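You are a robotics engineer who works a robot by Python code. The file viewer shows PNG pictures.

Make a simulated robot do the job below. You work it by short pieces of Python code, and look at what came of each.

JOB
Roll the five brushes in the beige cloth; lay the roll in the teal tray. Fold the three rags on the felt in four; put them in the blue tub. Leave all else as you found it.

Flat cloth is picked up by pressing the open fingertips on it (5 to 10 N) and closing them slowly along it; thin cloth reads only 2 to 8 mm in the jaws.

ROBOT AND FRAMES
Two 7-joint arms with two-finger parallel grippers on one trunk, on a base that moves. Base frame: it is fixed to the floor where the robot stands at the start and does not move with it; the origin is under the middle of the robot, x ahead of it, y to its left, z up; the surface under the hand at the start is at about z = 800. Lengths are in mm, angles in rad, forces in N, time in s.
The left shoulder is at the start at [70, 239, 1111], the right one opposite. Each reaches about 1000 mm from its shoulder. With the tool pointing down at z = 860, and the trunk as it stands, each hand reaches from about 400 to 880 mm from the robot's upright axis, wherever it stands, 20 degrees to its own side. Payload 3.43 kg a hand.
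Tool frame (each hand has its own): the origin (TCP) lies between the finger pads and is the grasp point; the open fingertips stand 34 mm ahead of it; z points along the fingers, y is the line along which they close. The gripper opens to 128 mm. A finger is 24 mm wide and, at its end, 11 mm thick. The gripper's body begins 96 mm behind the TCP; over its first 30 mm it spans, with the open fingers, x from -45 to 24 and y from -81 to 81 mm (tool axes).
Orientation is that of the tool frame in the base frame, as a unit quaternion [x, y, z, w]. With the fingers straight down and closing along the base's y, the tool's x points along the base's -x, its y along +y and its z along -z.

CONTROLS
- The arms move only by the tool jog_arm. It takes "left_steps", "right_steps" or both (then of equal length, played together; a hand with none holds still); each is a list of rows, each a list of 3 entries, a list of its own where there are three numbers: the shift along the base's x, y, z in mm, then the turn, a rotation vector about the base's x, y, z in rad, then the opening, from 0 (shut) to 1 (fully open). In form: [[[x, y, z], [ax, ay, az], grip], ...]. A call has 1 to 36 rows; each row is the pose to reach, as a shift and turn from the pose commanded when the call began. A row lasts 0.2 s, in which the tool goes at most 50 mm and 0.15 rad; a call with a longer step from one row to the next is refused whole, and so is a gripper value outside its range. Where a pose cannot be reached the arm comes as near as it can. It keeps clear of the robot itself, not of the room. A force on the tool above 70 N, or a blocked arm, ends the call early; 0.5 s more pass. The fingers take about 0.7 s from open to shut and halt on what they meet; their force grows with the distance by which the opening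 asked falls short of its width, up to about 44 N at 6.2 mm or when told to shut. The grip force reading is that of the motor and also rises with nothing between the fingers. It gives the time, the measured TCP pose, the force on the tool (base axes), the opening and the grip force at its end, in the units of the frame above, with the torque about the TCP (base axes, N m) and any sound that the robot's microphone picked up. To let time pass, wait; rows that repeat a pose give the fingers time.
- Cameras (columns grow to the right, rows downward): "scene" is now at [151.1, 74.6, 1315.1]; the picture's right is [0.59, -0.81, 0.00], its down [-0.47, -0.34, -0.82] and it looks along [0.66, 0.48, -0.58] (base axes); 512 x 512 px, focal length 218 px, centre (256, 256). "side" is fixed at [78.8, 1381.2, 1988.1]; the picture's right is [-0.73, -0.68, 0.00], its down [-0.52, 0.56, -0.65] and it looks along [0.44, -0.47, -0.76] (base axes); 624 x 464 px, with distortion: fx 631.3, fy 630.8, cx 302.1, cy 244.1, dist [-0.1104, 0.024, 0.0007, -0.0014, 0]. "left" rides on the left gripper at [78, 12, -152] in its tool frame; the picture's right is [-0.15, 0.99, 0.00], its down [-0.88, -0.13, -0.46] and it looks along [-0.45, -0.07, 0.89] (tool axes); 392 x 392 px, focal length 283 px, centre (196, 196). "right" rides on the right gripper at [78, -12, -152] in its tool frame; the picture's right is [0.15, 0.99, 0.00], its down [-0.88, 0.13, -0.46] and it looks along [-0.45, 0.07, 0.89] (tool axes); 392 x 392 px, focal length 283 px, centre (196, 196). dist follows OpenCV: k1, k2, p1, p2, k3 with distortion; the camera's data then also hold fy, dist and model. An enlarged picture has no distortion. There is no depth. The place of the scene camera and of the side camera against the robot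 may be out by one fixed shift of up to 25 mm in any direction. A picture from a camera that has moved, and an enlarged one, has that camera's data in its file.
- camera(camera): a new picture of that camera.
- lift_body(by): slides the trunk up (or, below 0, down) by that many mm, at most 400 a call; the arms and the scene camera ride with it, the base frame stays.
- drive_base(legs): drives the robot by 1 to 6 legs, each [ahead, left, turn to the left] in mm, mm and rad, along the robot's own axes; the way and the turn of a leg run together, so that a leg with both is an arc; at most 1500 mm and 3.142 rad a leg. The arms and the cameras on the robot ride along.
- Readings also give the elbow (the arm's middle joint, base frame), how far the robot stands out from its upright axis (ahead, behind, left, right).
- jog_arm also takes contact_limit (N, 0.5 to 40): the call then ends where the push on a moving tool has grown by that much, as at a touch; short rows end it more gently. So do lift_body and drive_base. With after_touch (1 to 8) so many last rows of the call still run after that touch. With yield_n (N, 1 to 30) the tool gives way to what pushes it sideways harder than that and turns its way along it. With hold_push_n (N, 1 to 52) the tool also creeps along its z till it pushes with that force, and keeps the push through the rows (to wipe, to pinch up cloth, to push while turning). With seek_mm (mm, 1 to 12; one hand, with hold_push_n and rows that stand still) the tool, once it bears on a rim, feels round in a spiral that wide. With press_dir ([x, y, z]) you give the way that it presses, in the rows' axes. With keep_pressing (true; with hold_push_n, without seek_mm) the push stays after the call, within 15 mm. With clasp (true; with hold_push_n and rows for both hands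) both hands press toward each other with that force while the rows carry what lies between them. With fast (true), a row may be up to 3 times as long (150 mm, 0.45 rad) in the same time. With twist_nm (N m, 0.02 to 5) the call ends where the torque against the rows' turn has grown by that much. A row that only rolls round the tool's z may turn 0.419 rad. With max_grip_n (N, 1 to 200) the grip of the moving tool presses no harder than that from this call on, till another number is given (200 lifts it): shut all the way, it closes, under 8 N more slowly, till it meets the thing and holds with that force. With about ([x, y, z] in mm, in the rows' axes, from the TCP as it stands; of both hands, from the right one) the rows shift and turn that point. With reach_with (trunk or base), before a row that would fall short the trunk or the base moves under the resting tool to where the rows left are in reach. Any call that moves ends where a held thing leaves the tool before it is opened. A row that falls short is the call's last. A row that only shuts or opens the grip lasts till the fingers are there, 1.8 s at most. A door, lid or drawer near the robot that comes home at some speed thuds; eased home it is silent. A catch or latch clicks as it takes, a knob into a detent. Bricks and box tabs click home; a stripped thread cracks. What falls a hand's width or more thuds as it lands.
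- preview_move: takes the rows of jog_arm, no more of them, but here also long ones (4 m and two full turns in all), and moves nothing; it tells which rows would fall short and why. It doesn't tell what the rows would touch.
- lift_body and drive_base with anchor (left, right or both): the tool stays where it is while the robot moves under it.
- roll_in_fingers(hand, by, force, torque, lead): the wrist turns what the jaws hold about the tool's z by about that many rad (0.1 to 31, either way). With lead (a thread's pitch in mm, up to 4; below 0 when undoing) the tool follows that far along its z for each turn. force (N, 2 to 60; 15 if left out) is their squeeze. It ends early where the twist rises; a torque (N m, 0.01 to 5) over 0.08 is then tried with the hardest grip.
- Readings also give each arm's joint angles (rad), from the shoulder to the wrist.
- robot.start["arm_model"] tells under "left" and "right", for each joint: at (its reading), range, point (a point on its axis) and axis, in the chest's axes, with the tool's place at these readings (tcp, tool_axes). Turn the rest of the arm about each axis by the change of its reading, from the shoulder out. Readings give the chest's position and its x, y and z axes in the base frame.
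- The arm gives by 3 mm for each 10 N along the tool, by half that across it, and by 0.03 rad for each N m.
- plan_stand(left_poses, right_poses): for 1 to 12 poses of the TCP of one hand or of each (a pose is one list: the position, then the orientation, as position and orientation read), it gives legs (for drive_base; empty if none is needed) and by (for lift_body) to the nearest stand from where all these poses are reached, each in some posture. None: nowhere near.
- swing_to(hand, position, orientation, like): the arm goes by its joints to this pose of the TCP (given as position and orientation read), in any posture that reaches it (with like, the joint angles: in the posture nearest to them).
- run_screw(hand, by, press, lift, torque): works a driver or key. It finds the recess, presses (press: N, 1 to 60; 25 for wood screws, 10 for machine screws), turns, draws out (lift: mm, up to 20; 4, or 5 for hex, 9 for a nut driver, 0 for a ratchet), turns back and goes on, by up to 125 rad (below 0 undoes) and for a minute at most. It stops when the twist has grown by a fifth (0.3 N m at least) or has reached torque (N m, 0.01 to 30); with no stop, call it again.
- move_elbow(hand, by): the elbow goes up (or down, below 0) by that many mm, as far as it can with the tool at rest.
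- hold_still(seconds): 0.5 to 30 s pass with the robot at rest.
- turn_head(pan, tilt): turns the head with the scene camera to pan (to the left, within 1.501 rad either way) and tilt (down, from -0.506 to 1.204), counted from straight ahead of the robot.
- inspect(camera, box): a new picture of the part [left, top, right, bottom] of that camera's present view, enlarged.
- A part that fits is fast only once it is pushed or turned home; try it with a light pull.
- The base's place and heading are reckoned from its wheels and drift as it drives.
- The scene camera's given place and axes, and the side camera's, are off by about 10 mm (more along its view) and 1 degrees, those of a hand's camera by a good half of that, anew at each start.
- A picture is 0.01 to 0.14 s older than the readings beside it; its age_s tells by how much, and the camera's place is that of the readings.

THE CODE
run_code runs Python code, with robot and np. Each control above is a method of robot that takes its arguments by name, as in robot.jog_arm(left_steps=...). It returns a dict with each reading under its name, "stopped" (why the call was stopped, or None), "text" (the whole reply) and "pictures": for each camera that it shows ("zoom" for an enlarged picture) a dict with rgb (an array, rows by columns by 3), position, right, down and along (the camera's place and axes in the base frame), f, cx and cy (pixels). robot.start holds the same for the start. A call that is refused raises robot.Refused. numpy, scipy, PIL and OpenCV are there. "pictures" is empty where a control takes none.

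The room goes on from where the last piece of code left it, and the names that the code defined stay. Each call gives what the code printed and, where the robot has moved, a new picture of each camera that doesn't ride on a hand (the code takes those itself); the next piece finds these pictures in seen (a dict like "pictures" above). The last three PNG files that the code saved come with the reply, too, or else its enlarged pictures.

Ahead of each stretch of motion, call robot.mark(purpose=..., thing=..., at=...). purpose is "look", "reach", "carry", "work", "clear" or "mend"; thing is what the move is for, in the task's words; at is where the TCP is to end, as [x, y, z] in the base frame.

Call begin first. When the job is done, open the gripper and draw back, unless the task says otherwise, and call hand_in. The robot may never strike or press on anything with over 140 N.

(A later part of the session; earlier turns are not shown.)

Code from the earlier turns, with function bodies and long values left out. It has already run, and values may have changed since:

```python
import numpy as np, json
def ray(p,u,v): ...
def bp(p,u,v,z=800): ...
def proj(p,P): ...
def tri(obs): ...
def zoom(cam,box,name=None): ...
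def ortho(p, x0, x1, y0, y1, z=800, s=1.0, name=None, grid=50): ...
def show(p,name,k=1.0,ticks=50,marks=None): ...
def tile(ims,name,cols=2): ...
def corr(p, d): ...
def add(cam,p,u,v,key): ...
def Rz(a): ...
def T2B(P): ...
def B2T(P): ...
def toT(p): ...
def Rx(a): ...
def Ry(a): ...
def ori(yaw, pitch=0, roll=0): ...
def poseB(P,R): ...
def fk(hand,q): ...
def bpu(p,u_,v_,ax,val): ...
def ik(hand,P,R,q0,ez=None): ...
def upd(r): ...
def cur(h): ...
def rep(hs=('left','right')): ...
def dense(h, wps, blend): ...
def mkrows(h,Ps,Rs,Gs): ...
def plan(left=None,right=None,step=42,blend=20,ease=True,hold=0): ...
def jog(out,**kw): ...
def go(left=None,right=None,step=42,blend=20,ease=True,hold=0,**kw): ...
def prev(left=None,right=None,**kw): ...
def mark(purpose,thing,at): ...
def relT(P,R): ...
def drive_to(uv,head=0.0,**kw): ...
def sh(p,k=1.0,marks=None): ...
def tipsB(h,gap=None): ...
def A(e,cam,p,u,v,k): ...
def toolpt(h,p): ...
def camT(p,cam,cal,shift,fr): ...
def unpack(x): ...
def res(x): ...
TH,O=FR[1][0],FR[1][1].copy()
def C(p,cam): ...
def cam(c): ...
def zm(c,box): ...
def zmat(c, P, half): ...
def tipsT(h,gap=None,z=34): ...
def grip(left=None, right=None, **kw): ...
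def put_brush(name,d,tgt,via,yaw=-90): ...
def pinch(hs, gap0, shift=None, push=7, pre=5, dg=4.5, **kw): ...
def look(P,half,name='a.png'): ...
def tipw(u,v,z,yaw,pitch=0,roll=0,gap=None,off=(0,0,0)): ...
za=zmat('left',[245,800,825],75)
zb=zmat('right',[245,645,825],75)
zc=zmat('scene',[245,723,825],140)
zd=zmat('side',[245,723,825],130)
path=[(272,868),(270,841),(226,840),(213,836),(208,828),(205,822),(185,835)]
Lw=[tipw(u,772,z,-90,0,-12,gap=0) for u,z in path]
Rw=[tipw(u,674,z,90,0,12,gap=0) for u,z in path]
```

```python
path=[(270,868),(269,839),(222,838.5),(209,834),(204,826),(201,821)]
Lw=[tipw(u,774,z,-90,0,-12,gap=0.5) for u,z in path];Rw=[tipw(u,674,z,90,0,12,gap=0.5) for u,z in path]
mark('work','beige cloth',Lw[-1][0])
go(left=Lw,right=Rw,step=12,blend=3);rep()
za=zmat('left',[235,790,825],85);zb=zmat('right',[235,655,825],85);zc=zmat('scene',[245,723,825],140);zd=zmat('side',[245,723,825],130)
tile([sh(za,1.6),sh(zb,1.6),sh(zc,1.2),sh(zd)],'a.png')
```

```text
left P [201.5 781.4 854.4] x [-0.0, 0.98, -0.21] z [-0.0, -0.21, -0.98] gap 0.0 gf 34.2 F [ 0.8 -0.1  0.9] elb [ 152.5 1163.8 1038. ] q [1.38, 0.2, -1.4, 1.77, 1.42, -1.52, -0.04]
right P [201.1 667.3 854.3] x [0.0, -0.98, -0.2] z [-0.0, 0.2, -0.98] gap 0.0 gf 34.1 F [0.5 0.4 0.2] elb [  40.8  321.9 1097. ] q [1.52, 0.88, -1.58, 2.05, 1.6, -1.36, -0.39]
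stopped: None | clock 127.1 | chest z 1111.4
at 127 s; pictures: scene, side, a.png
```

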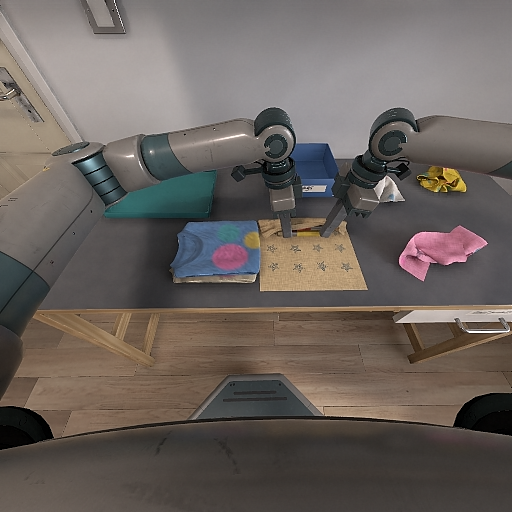

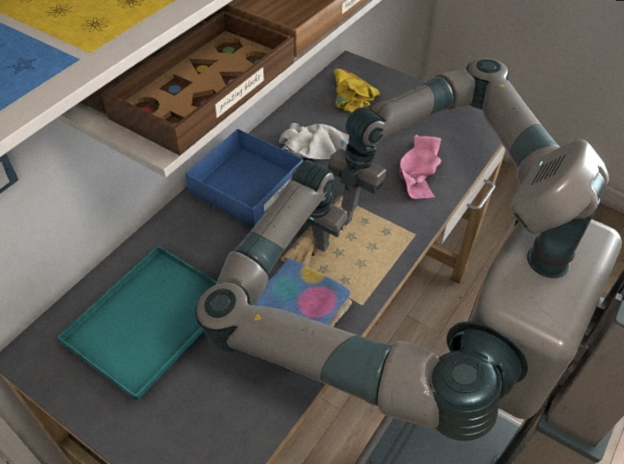

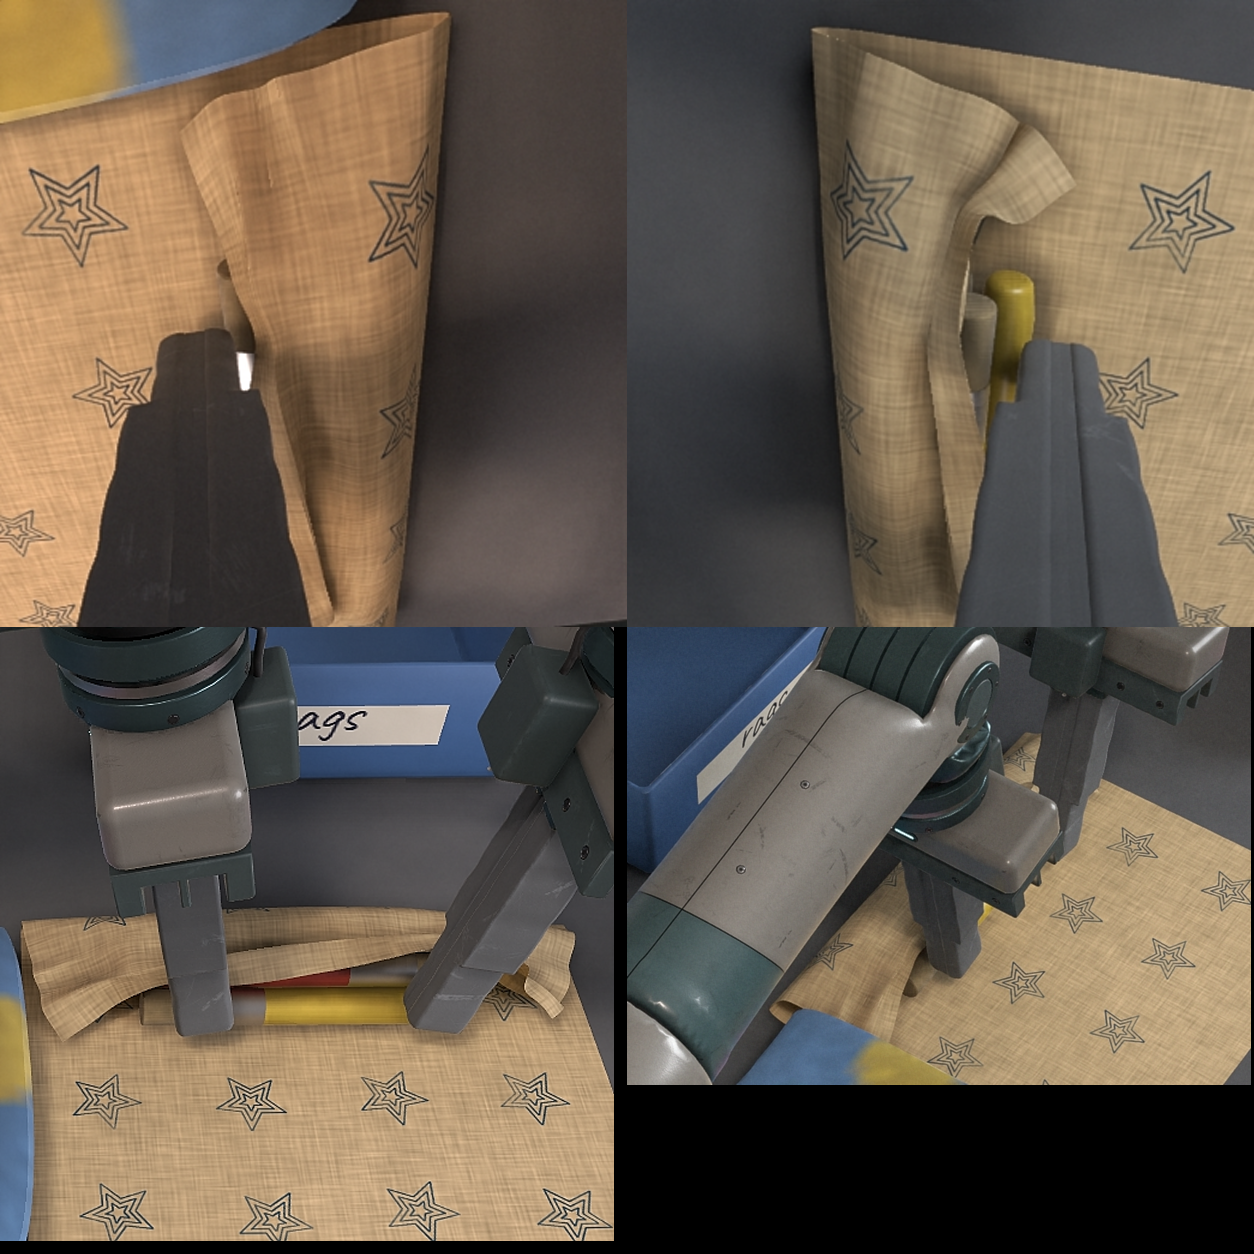

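```python
ortho(zmat('scene',[120,723,800],150),20,230,580,870,800.5,3,'a.png',20)
Lw=[([170,785,868],ori(-90,0,-6),10),([58,808,860],ori(-90),22),([57.5,808,836],)]
Rw=[([170,660,868],ori(90,0,6),10),([58,638,860],ori(90),22),([57.5,638,836],)]
prev(left=Lw,right=Rw,step=30)
```

```text
7 rows: every row is in reach
at 127 s; pictures: scene, side, a.png
```

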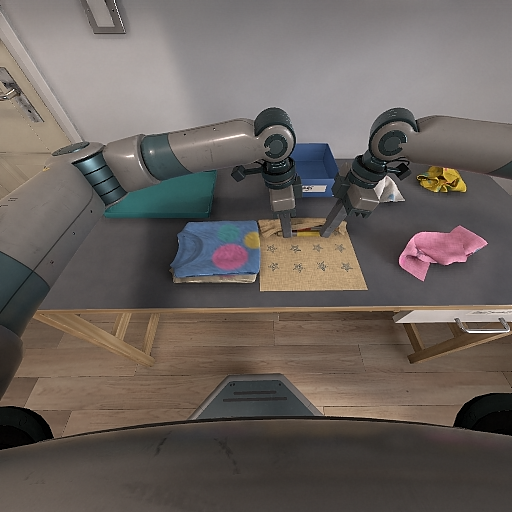

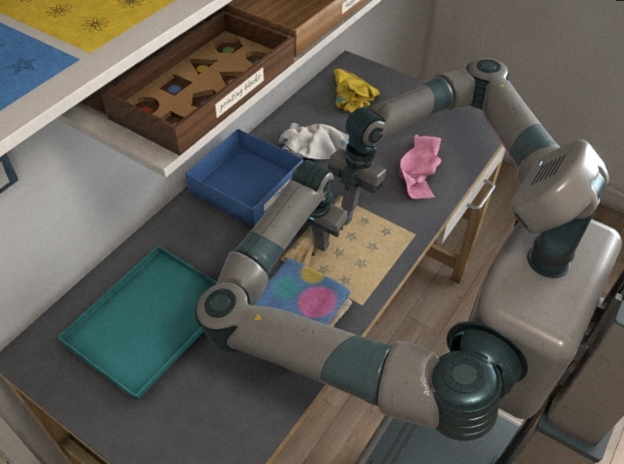

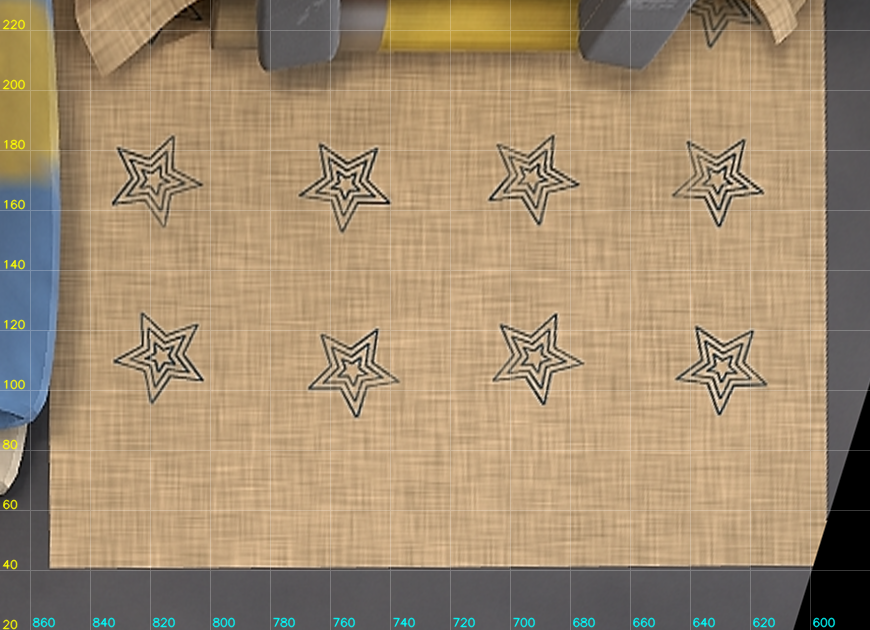

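```python
mark('reach','beige cloth',[57.5,806,836])
Lw=[([170,785,868],ori(-90,0,-6),10),([58,806,860],ori(-90),22),([57.5,806,836],)]
go(left=Lw,right=Rw,step=30,blend=10);rep()
tile([ortho(cam('left'),20,110,770,870,801,5,None,10),ortho(cam('right'),20,110,580,680,801,5,None,10)],'a.png')
```

```text
left P [ 57.5 805.7 835.9] x [-0.0, 1.0, 0.0] z [-0.0, 0.0, -1.0] gap 23.2 gf 0.0 F [ 0.1 -0.   0. ] elb [ 155.9 1127.9 1040. ] q [1.4, 0.12, -1.52, 2.11, 1.44, -1.69, 0.41]
right P [ 57.2 637.7 835.9] x [-0.01, -1.0, 0.0] z [0.0, 0.0, -1.0] gap 23.2 gf 0.1 F [-0.1  0.1  0. ] elb [  20.7  303.8 1098. ] q [1.53, 0.94, -1.67, 2.5, 1.45, -1.51, 0.0]
stopped: None | clock 129.2 | chest z 1111.4
at 129 s; pictures: scene, side, a.png
```

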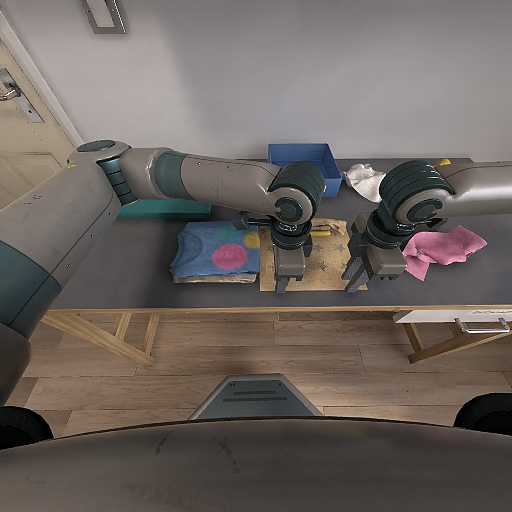

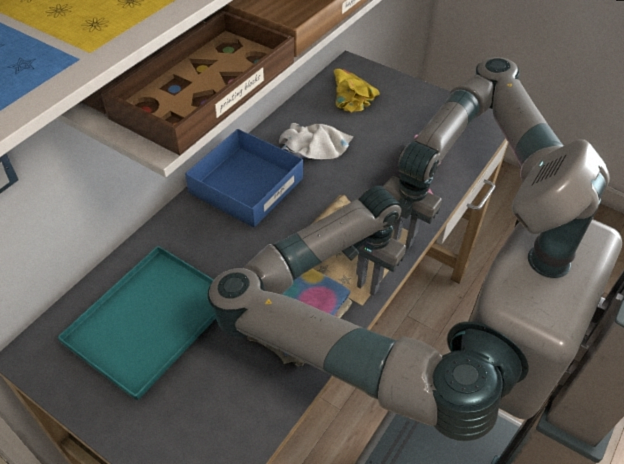

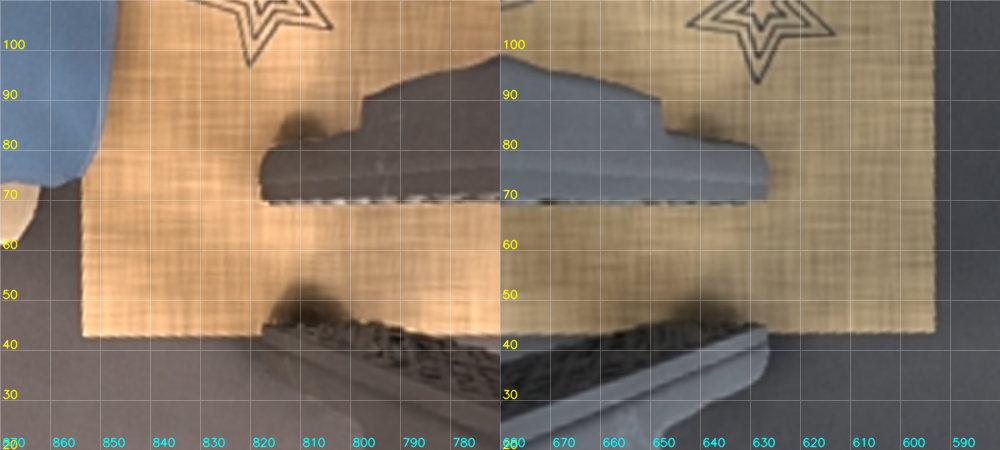

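```python
mark('work','beige cloth',[68,806,835])
o={}
gaps=[18.5,14,9.5,5,0,0,0]
for h in('left','right'):
    s=Rz(TH)@np.array([1.,0,0])
    o[h+'_steps']=[[list(map(float,s*1.5)),[0,0,0],22/128]]*5+[[list(map(float,s*(1.5+min(9,(22-g)/2*.85)))),[0,0,0],g/128] for g in gaps]
jog(o,hold_push_n=7);rep()
tile([sh(zmat('left',[70,820,805],45),1.5),sh(zmat('right',[70,625,805],45),1.5),sh(zmat('scene',[100,723,805],150)),sh(zmat('side',[100,723,805],150))],'a.png')
```

```text
left P [ 66.1 806.3 835.2] x [0.0, 1.0, -0.0] z [-0.01, -0.0, -1.0] gap 0.0 gf 33.9 F [-3.8 -0.6  6.3] elb [ 155.5 1131.9 1039. ] q [1.4, 0.12, -1.52, 2.09, 1.44, -1.68, 0.37]
right P [ 65.4 637.9 834.7] x [-0.0, -1.0, -0.0] z [-0.01, 0.0, -1.0] gap 0.0 gf 34.0 F [-4.2  0.9  5.7] elb [  21.7  303.6 1097. ] q [1.53, 0.94, -1.67, 2.46, 1.46, -1.51, -0.03]
stopped: None | clock 131.8 | chest z 1111.5
at 132 s; pictures: scene, side, a.png
```

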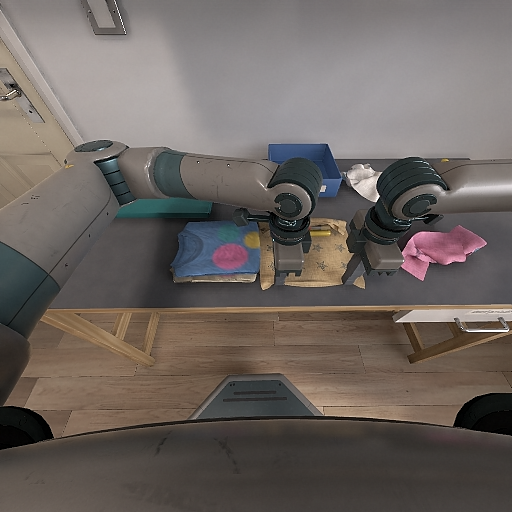

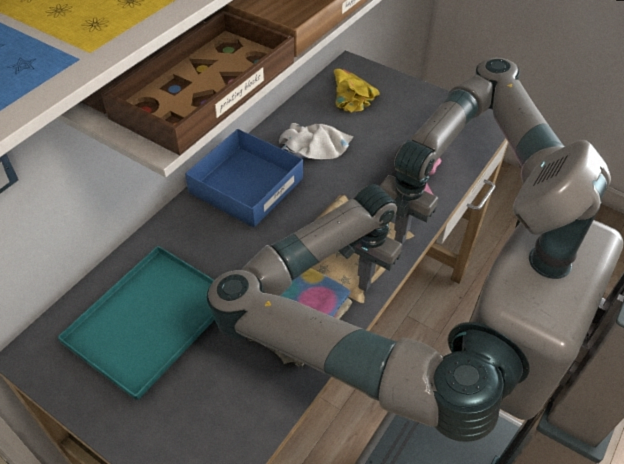

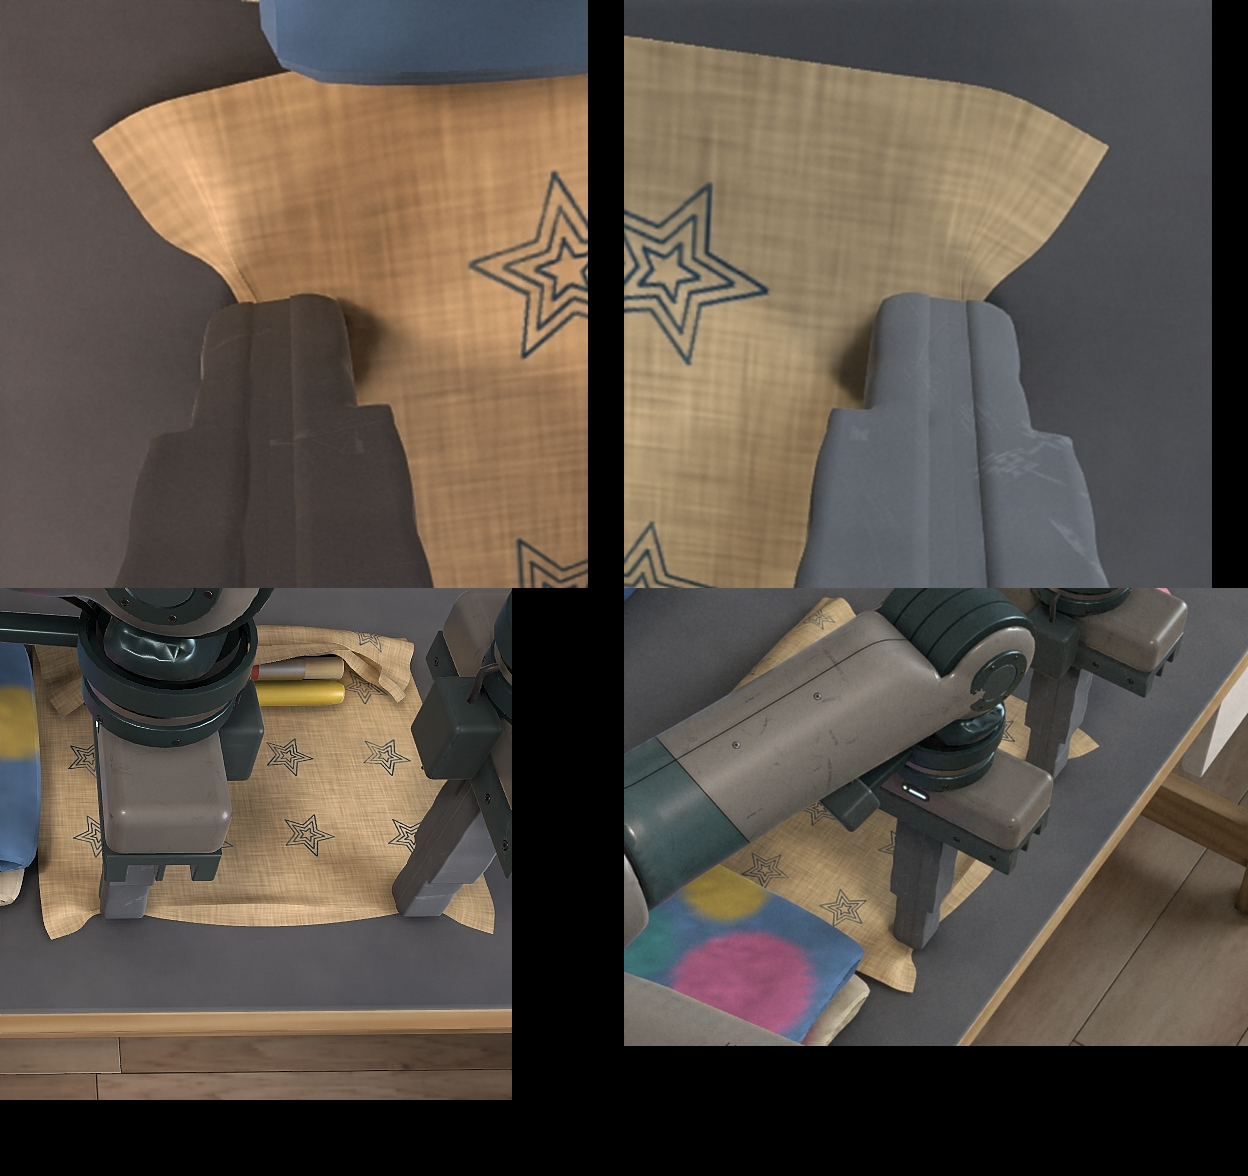

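```python
def invol(th,L0=150,c=(219,810),r=10,slack=4):
    t=np.radians(th);p=np.array([c[0]-r*np.sin(t),c[1]-r*np.cos(t)]);return p+(L0-r*t-slack)*np.array([-np.cos(t),np.sin(t)])
pts=[invol(t) for t in (8,18)];print(pts)
Lw=[tipw(p[0],806,p[1],-90,a_,off=(-1,0,2)) for p,a_ in zip(pts,(2,5))];Rw=[tipw(p[0],638,p[1],90,a_,off=(-1,0,2)) for p,a_ in zip(pts,(2,5))]
go(left=Lw,right=Rw,step=16,blend=6);rep()
tile([sh(zmat('left',[75,820,835],55),1.5),sh(zmat('right',[75,625,835],55),1.5),sh(zmat('scene',[100,723,815],150)),sh(zmat('side',[100,723,815],150))],'a.png')
```

```text
[array([ 74.4, 820.2]), array([ 80. , 844.6])]
left P [ 83.9 806.  877.3] x [0.0, 1.0, 0.0] z [-0.08, 0.0, -1.0] gap 0.0 gf 33.8 F [0.1 0.7 0.6] elb [ 159.1 1135.4 1063. ] q [1.45, 0.13, -1.44, 2.01, 1.59, -1.71, 0.29]
right P [ 84.5 637.9 878.3] x [-0.0, -1.0, 0.0] z [-0.08, -0.0, -1.0] gap 0.0 gf 34.3 F [ 1.  -0.1 -0.3] elb [  27.6  308.8 1122. ] q [1.61, 0.92, -1.6, 2.37, 1.66, -1.56, -0.11]
stopped: None | clock 133.5 | chest z 1111.4
at 133 s; pictures: scene, side, a.png
```

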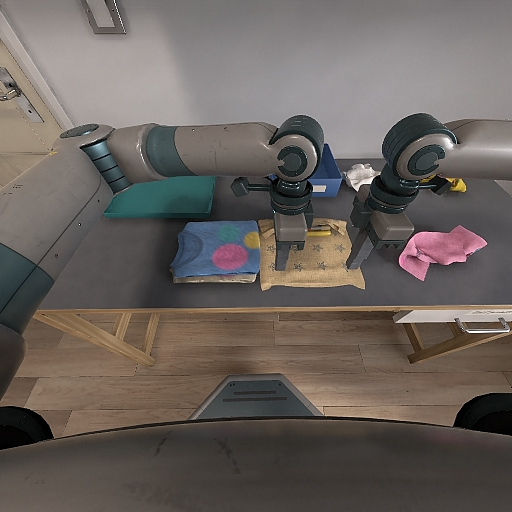

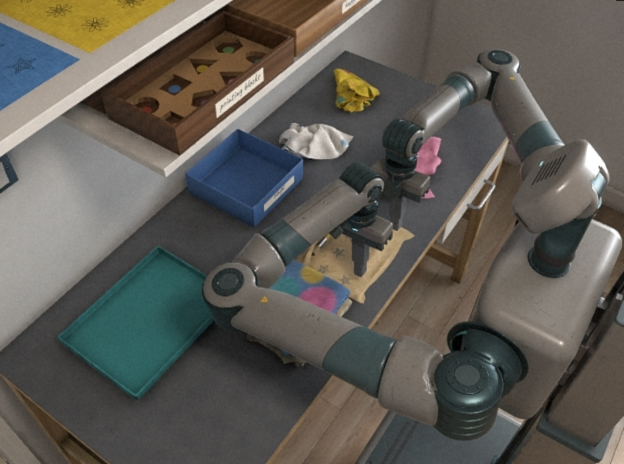

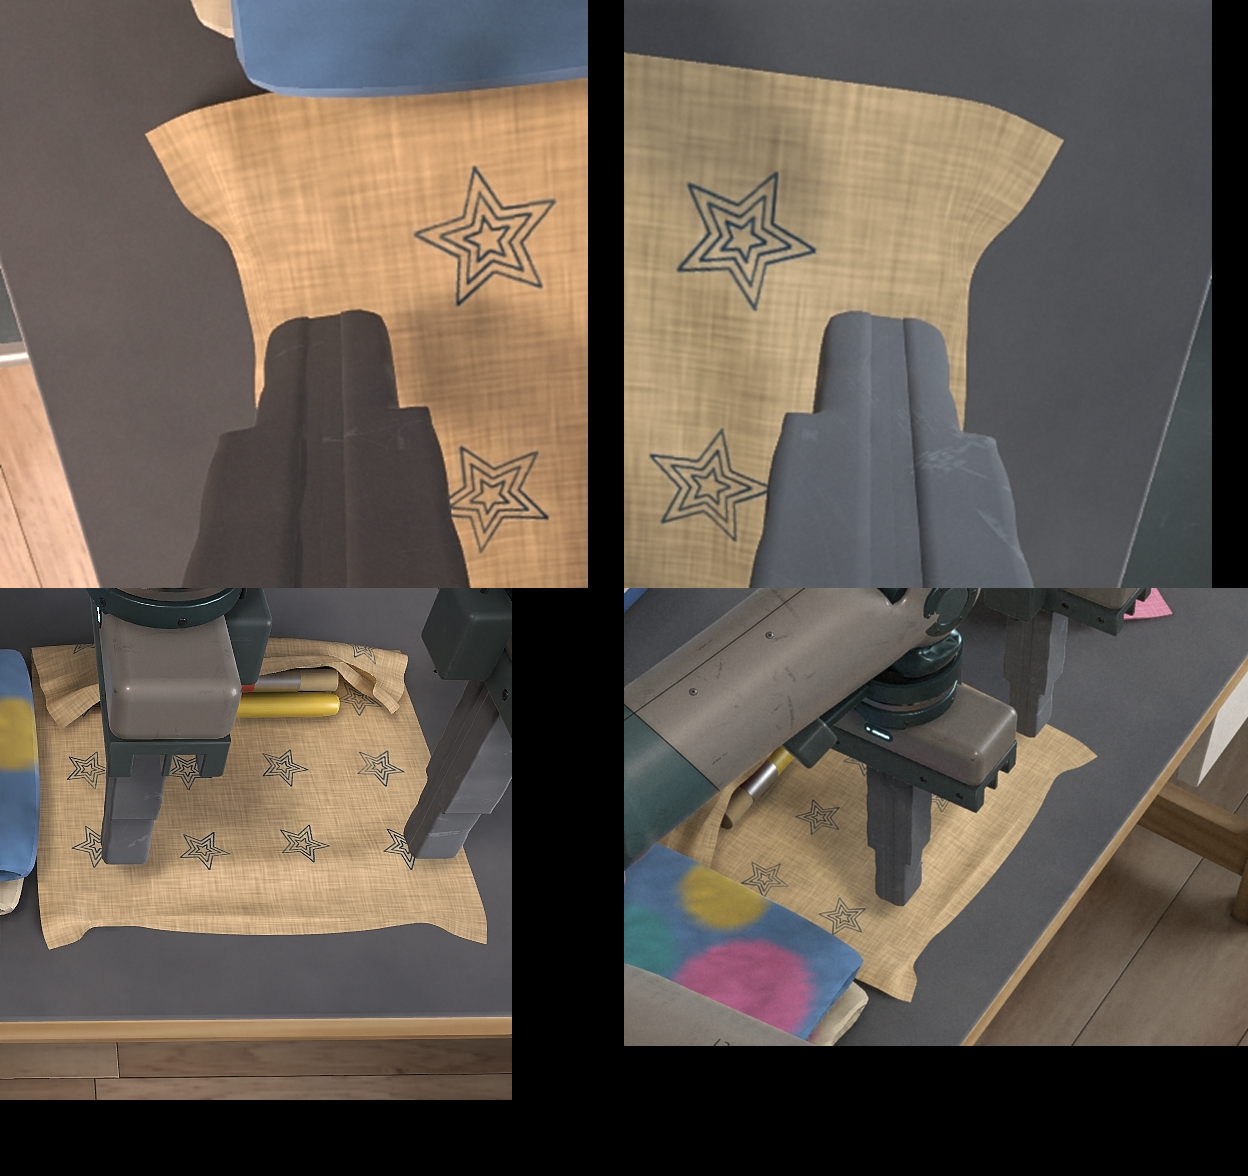

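```python
tile([ortho(zmat('scene',[80,723,800],145),20,150,580,870,801,4.2,None,10)],'a.png',1)
tile([sh(zmat('side',[60,800,805],60)),sh(zmat('side',[60,650,805],60))],'b.png')
```

```text
at 133 s; pictures: a.png, b.png
```

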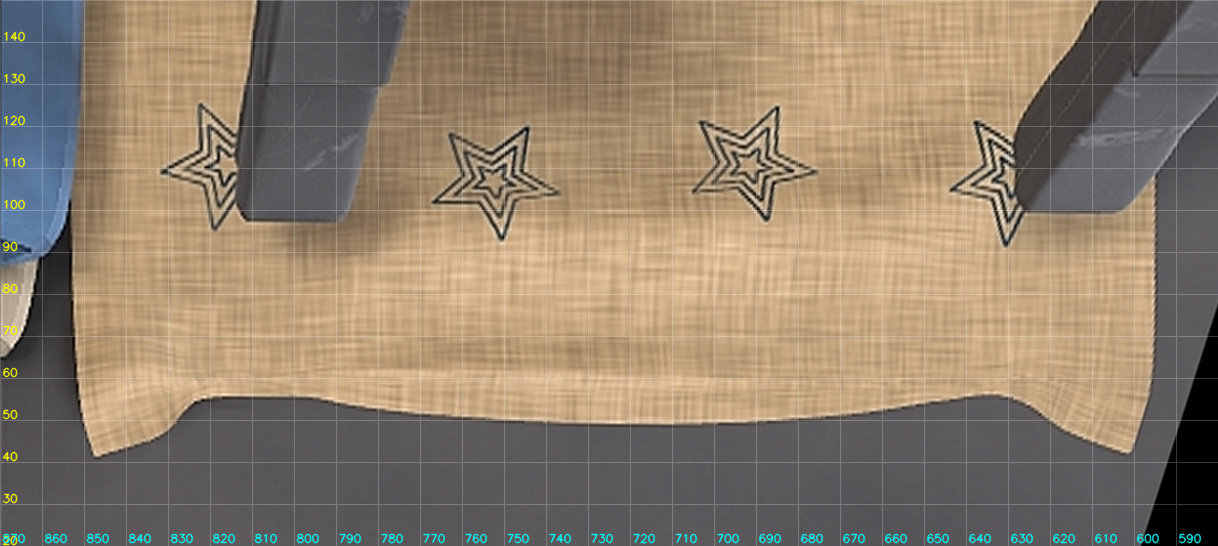

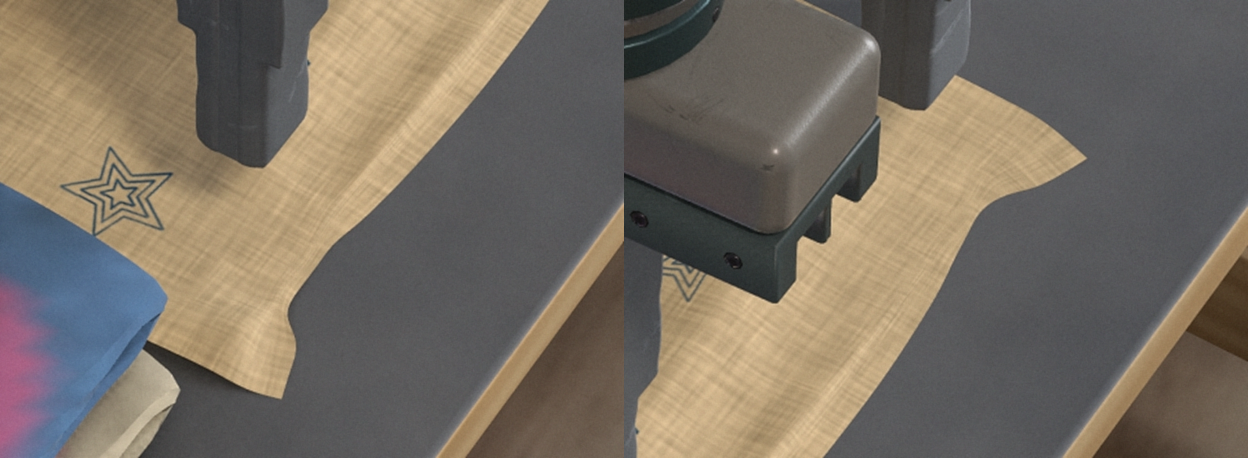

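```python
mark('mend','beige cloth',[98,806,835])
go(left=[([83,806,856],ori(-90),36),([83,806,836.5],)],right=[([83,638,856],ori(90),36),([83,638,836.5],)],step=16,blend=4)
pinch(['left','right'],36,{'left':[15,0,0],'right':[15,0,0]});rep()
tile([sh(zmat('left',[95,820,805],55),1.5),sh(zmat('right',[95,625,805],55),1.5)],'a.png')
```

```text
left P [ 95.4 805.9 835.2] x [0.01, 1.0, 0.0] z [-0.0, 0.0, -1.0] gap 1.9 gf 8.7 F [-5.   0.4  6.8] elb [ 156.5 1137.8 1042. ] q [1.4, 0.14, -1.51, 2.02, 1.44, -1.67, 0.28]
right P [ 96.5 638.1 834.7] x [0.01, -1.0, -0.0] z [-0.0, 0.0, -1.0] gap 1.9 gf 9.1 F [-3.7 -0.9  7. ] elb [  26.6  308.9 1095. ] q [1.52, 0.92, -1.64, 2.37, 1.47, -1.52, -0.11]
stopped: None | clock 142.8 | chest z 1111.5
at 143 s; pictures: scene, side, a.png
```

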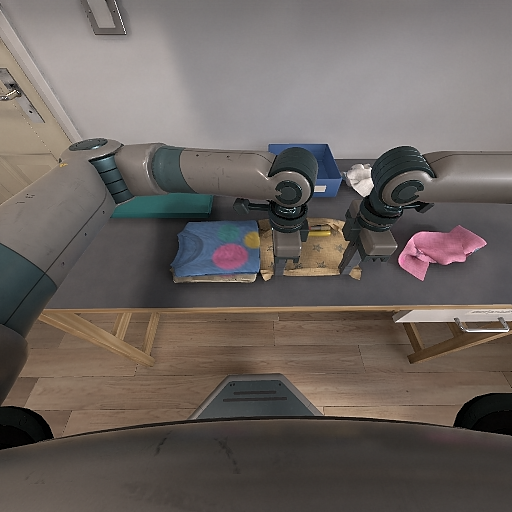

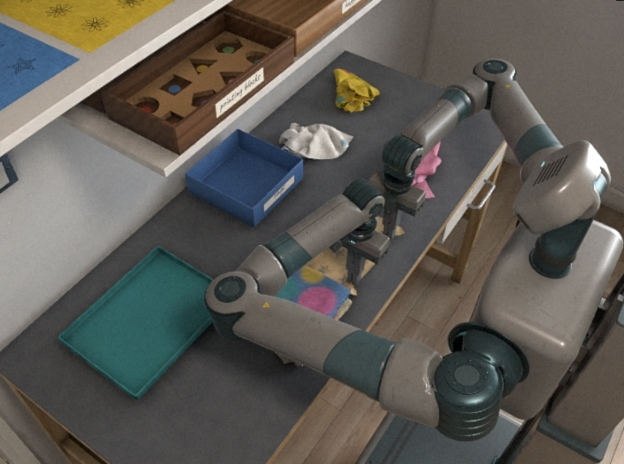

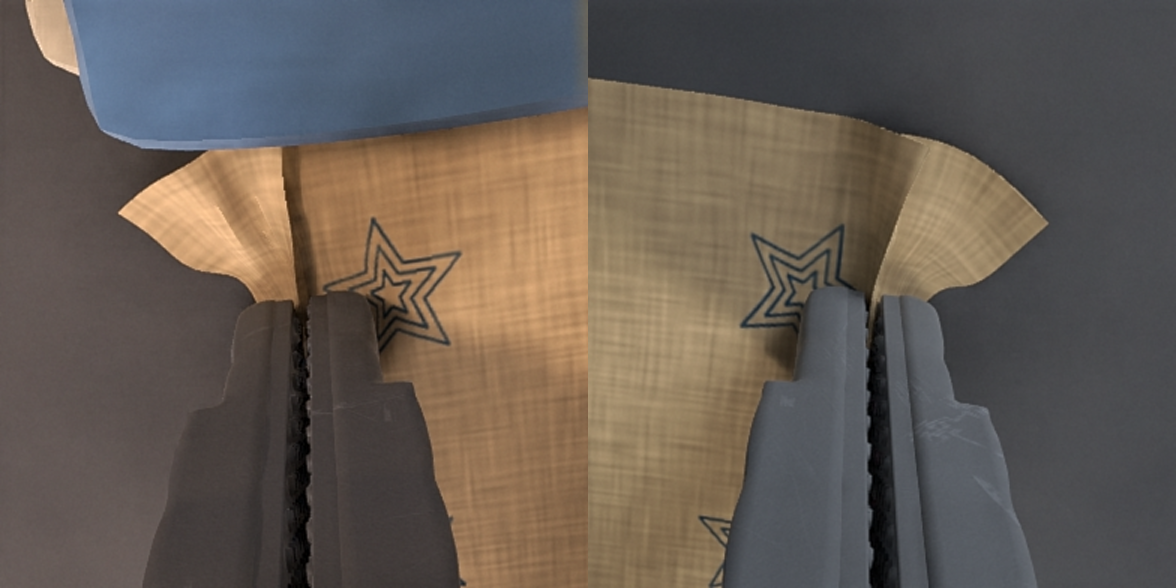

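```python
path=[(98,815,0),(108,848,3),(134,882,6),(170,904,9),(210,912,12),(258,900,16),(286,876,20),(300,846,23),(299,820,25)]
Lw=[tipw(u,806,z,-90,p_,off=(-1,0,2)) for u,z,p_ in path];Rw=[tipw(u,638,z,90,p_,off=(-1,0,2)) for u,z,p_ in path]
mark('work','beige cloth',Lw[-1][0])
go(left=Lw,right=Rw,step=22,blend=10);rep()
za=zmat('left',[260,800,825],85);zb=zmat('right',[260,645,825],85);zc=zmat('scene',[255,723,825],145);zd=zmat('side',[255,723,825],130)
tile([sh(za,1.6),sh(zb,1.6),sh(zc,1.2),sh(zd)],'a.png')
```

```text
left P [315.5 805.7 850.4] x [-0.0, 1.0, 0.0] z [-0.41, 0.0, -0.91] gap 1.9 gf 8.6 F [0.4 1.7 0. ] elb [ 155.6 1031.6 1078. ] q [1.49, -0.11, -1.51, 0.73, 1.78, -1.84, -0.7]
right P [313.6 637.7 849. ] x [-0.0, -1.0, -0.0] z [-0.42, 0.0, -0.91] gap 1.9 gf 8.9 F [1.2 0.3 0.5] elb [ 128.8  447.5 1095. ] q [1.54, 0.52, -1.63, 1.21, 1.85, -1.81, -0.85]
stopped: None | clock 146.7 | chest z 1110.1
at 147 s; pictures: scene, side, a.png
```

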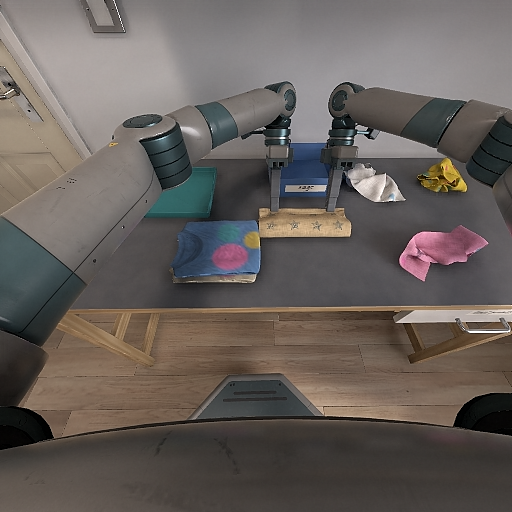

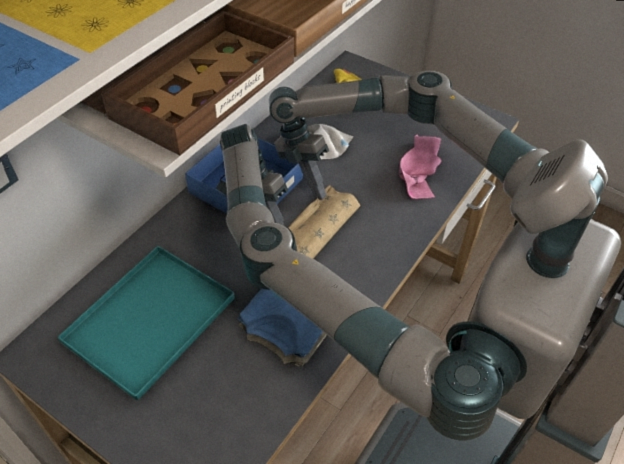

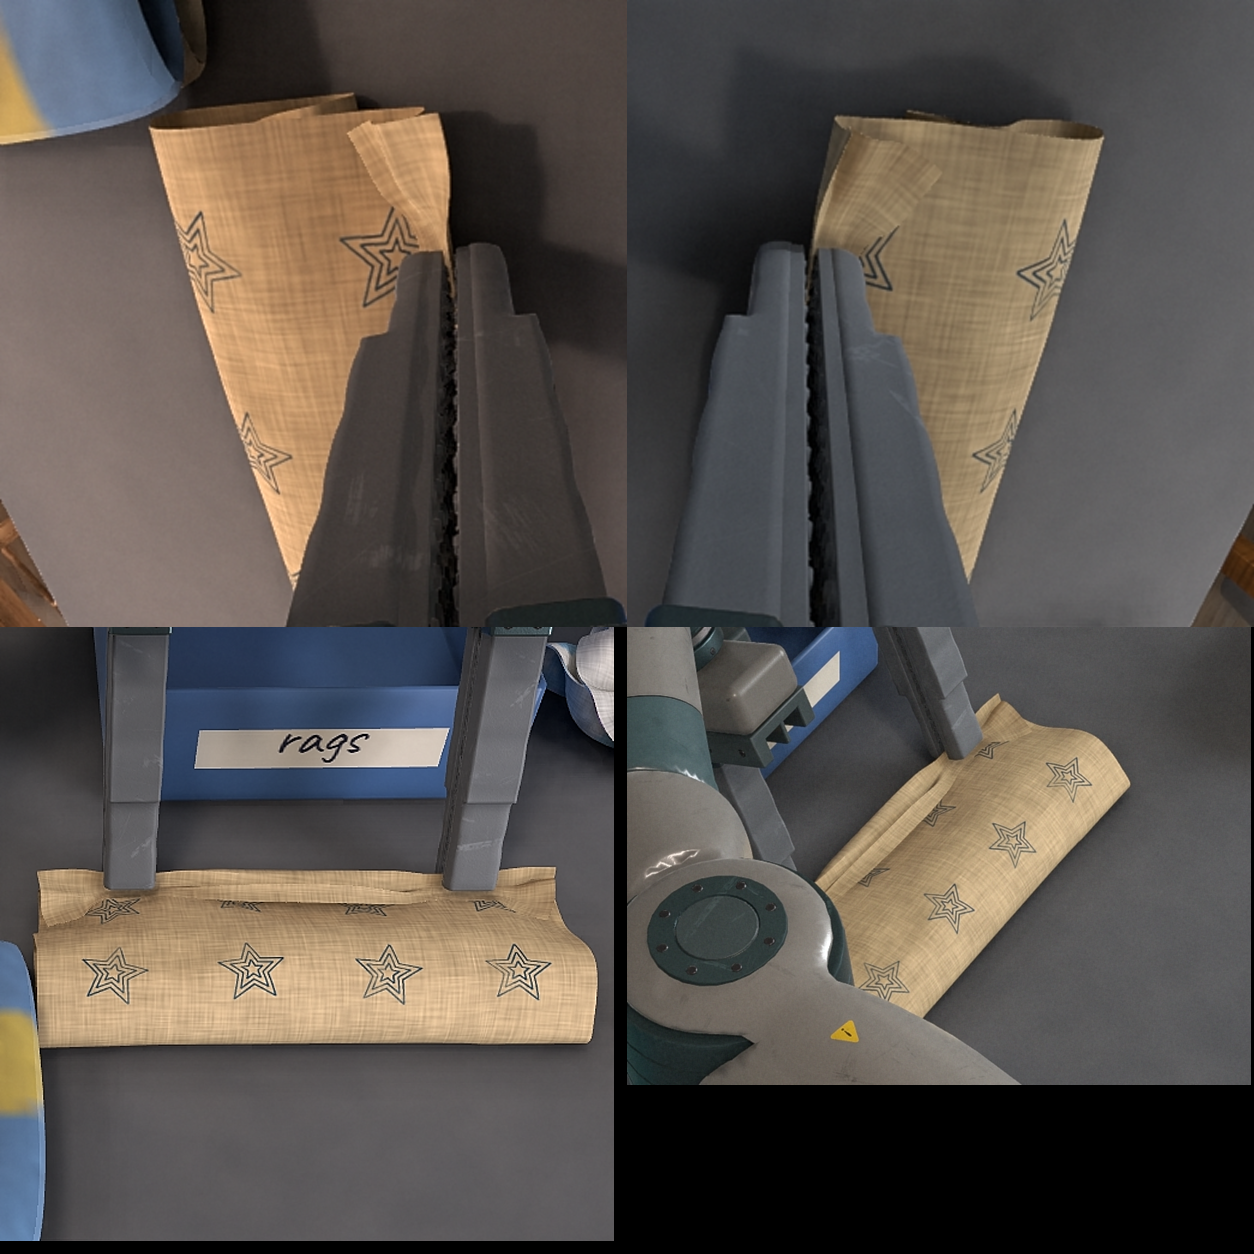

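```python
print('near side',bp(za,150/1.6,128/1.6,812),bp(zb,(1103-627)/1.6,135/1.6,812))
go(left=[tipw(306,806,809,-90,25)],right=[tipw(306,638,809,90,25)],step=6,ease=False);rep()
mark('clear','beige cloth',[315,806,885])
grip(left=[10],right=[10])
go(left=[tipw(316,806,828,-90,22),tipw(305,800,856,-90,5)],right=[tipw(316,638,828,90,22),tipw(305,644,856,90,5)],step=20,blend=6);rep()
za=zmat('left',[280,800,815],85);zb=zmat('right',[280,645,815],85);zc=zmat('scene',[275,723,825],145);zd=zmat('side',[275,723,825],130)
tile([sh(za,1.6),sh(zb,1.6),sh(zc,1.2),sh(zd)],'a.png')
```

```text
near side [207.6 849.6 812. ] [207.9 597.6 812. ]
left P [320.2 806.2 839.9] x [-0.01, 1.0, 0.0] z [-0.42, -0.0, -0.91] gap 1.9 gf 8.8 F [ 0.8  0.8 -0.2] elb [ 152.9 1020.9 1072. ] q [1.48, -0.13, -1.51, 0.66, 1.77, -1.84, -0.75]
right P [320.6 638.3 840.1] x [-0.0, -1.0, 0.01] z [-0.43, -0.0, -0.9] gap 1.9 gf 9.2 F [0.5 0.5 0.6] elb [ 133.5  457.9 1090. ] q [1.52, 0.49, -1.63, 1.15, 1.84, -1.82, -0.87]
stopped: None | clock 147.5 | chest z 1110.1
left P [307.3 800.  889.6] x [0.0, 1.0, 0.0] z [-0.09, 0.0, -1.0] gap 9.9 gf 0.1 F [0.7 1.  0. ] elb [ 163.1 1097.3 1118. ] q [1.58, 0.04, -1.54, 1.23, 1.65, -1.64, -0.39]
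right P [308.3 643.9 890.1] x [-0.0, -1.0, -0.0] z [-0.08, 0.0, -1.0] gap 9.9 gf 0.1 F [ 0.4  0.  -0.4] elb [  97.6  391.7 1124. ] q [1.61, 0.67, -1.58, 1.6, 1.67, -1.63, -0.62]
stopped: None | clock 150.6 | chest z 1110.8
at 151 s; pictures: scene, side, a.png
```

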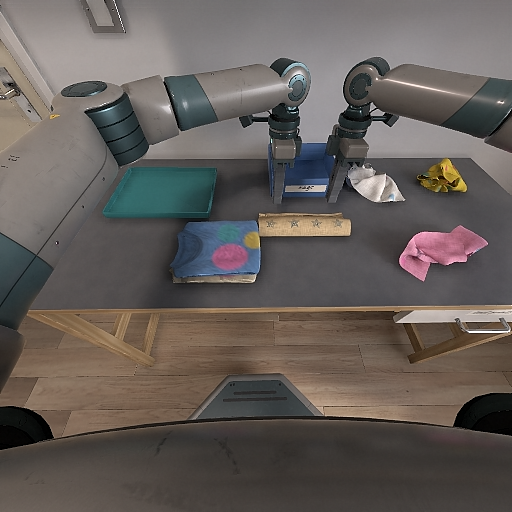

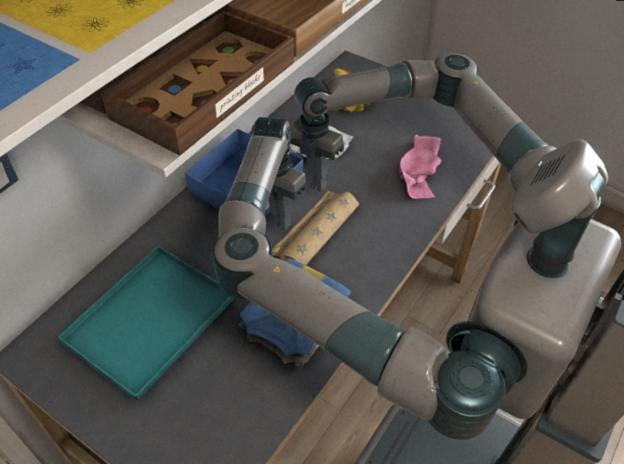

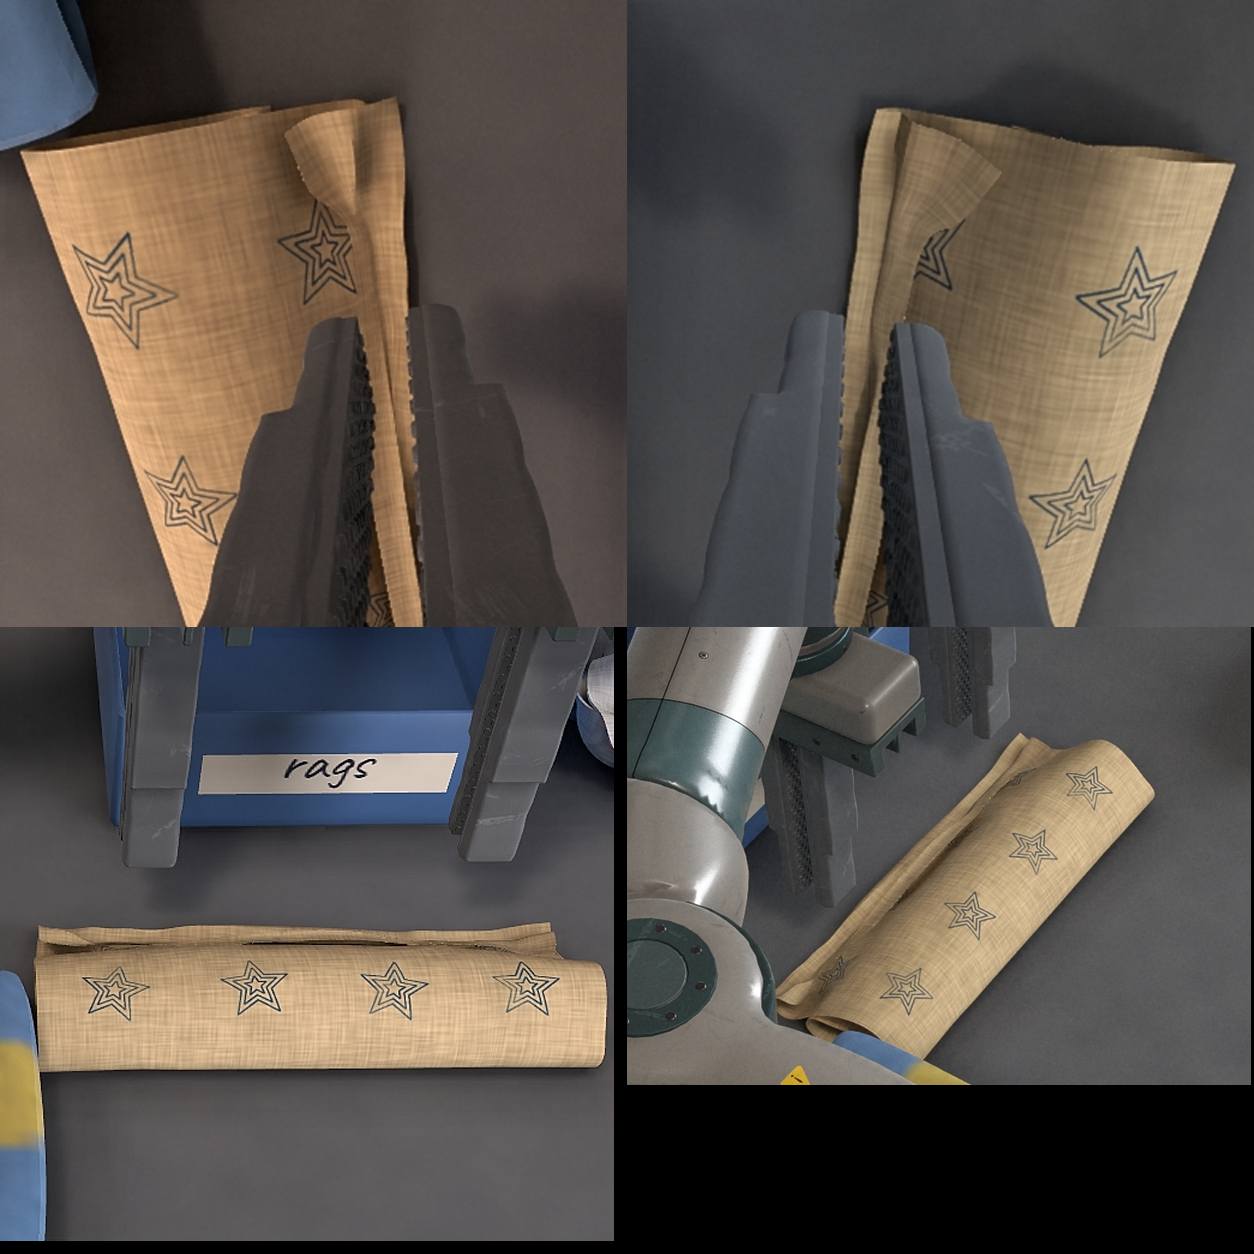

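```python
za=zmat('left',[290,830,810],40);zb=zmat('right',[290,615,810],40);zc=zmat('side',[285,800,815],60);zd=zmat('side',[285,650,815],60)
tile([sh(za,1.6),sh(zb,1.6),sh(zc),sh(zd)],'a.png')
tile([ortho(cam('left'),190,330,700,880,812,3.5,None,10),ortho(cam('right'),190,330,570,750,812,3.5,None,10)],'b.png')
```

```text
at 151 s; pictures: a.png, b.png
```

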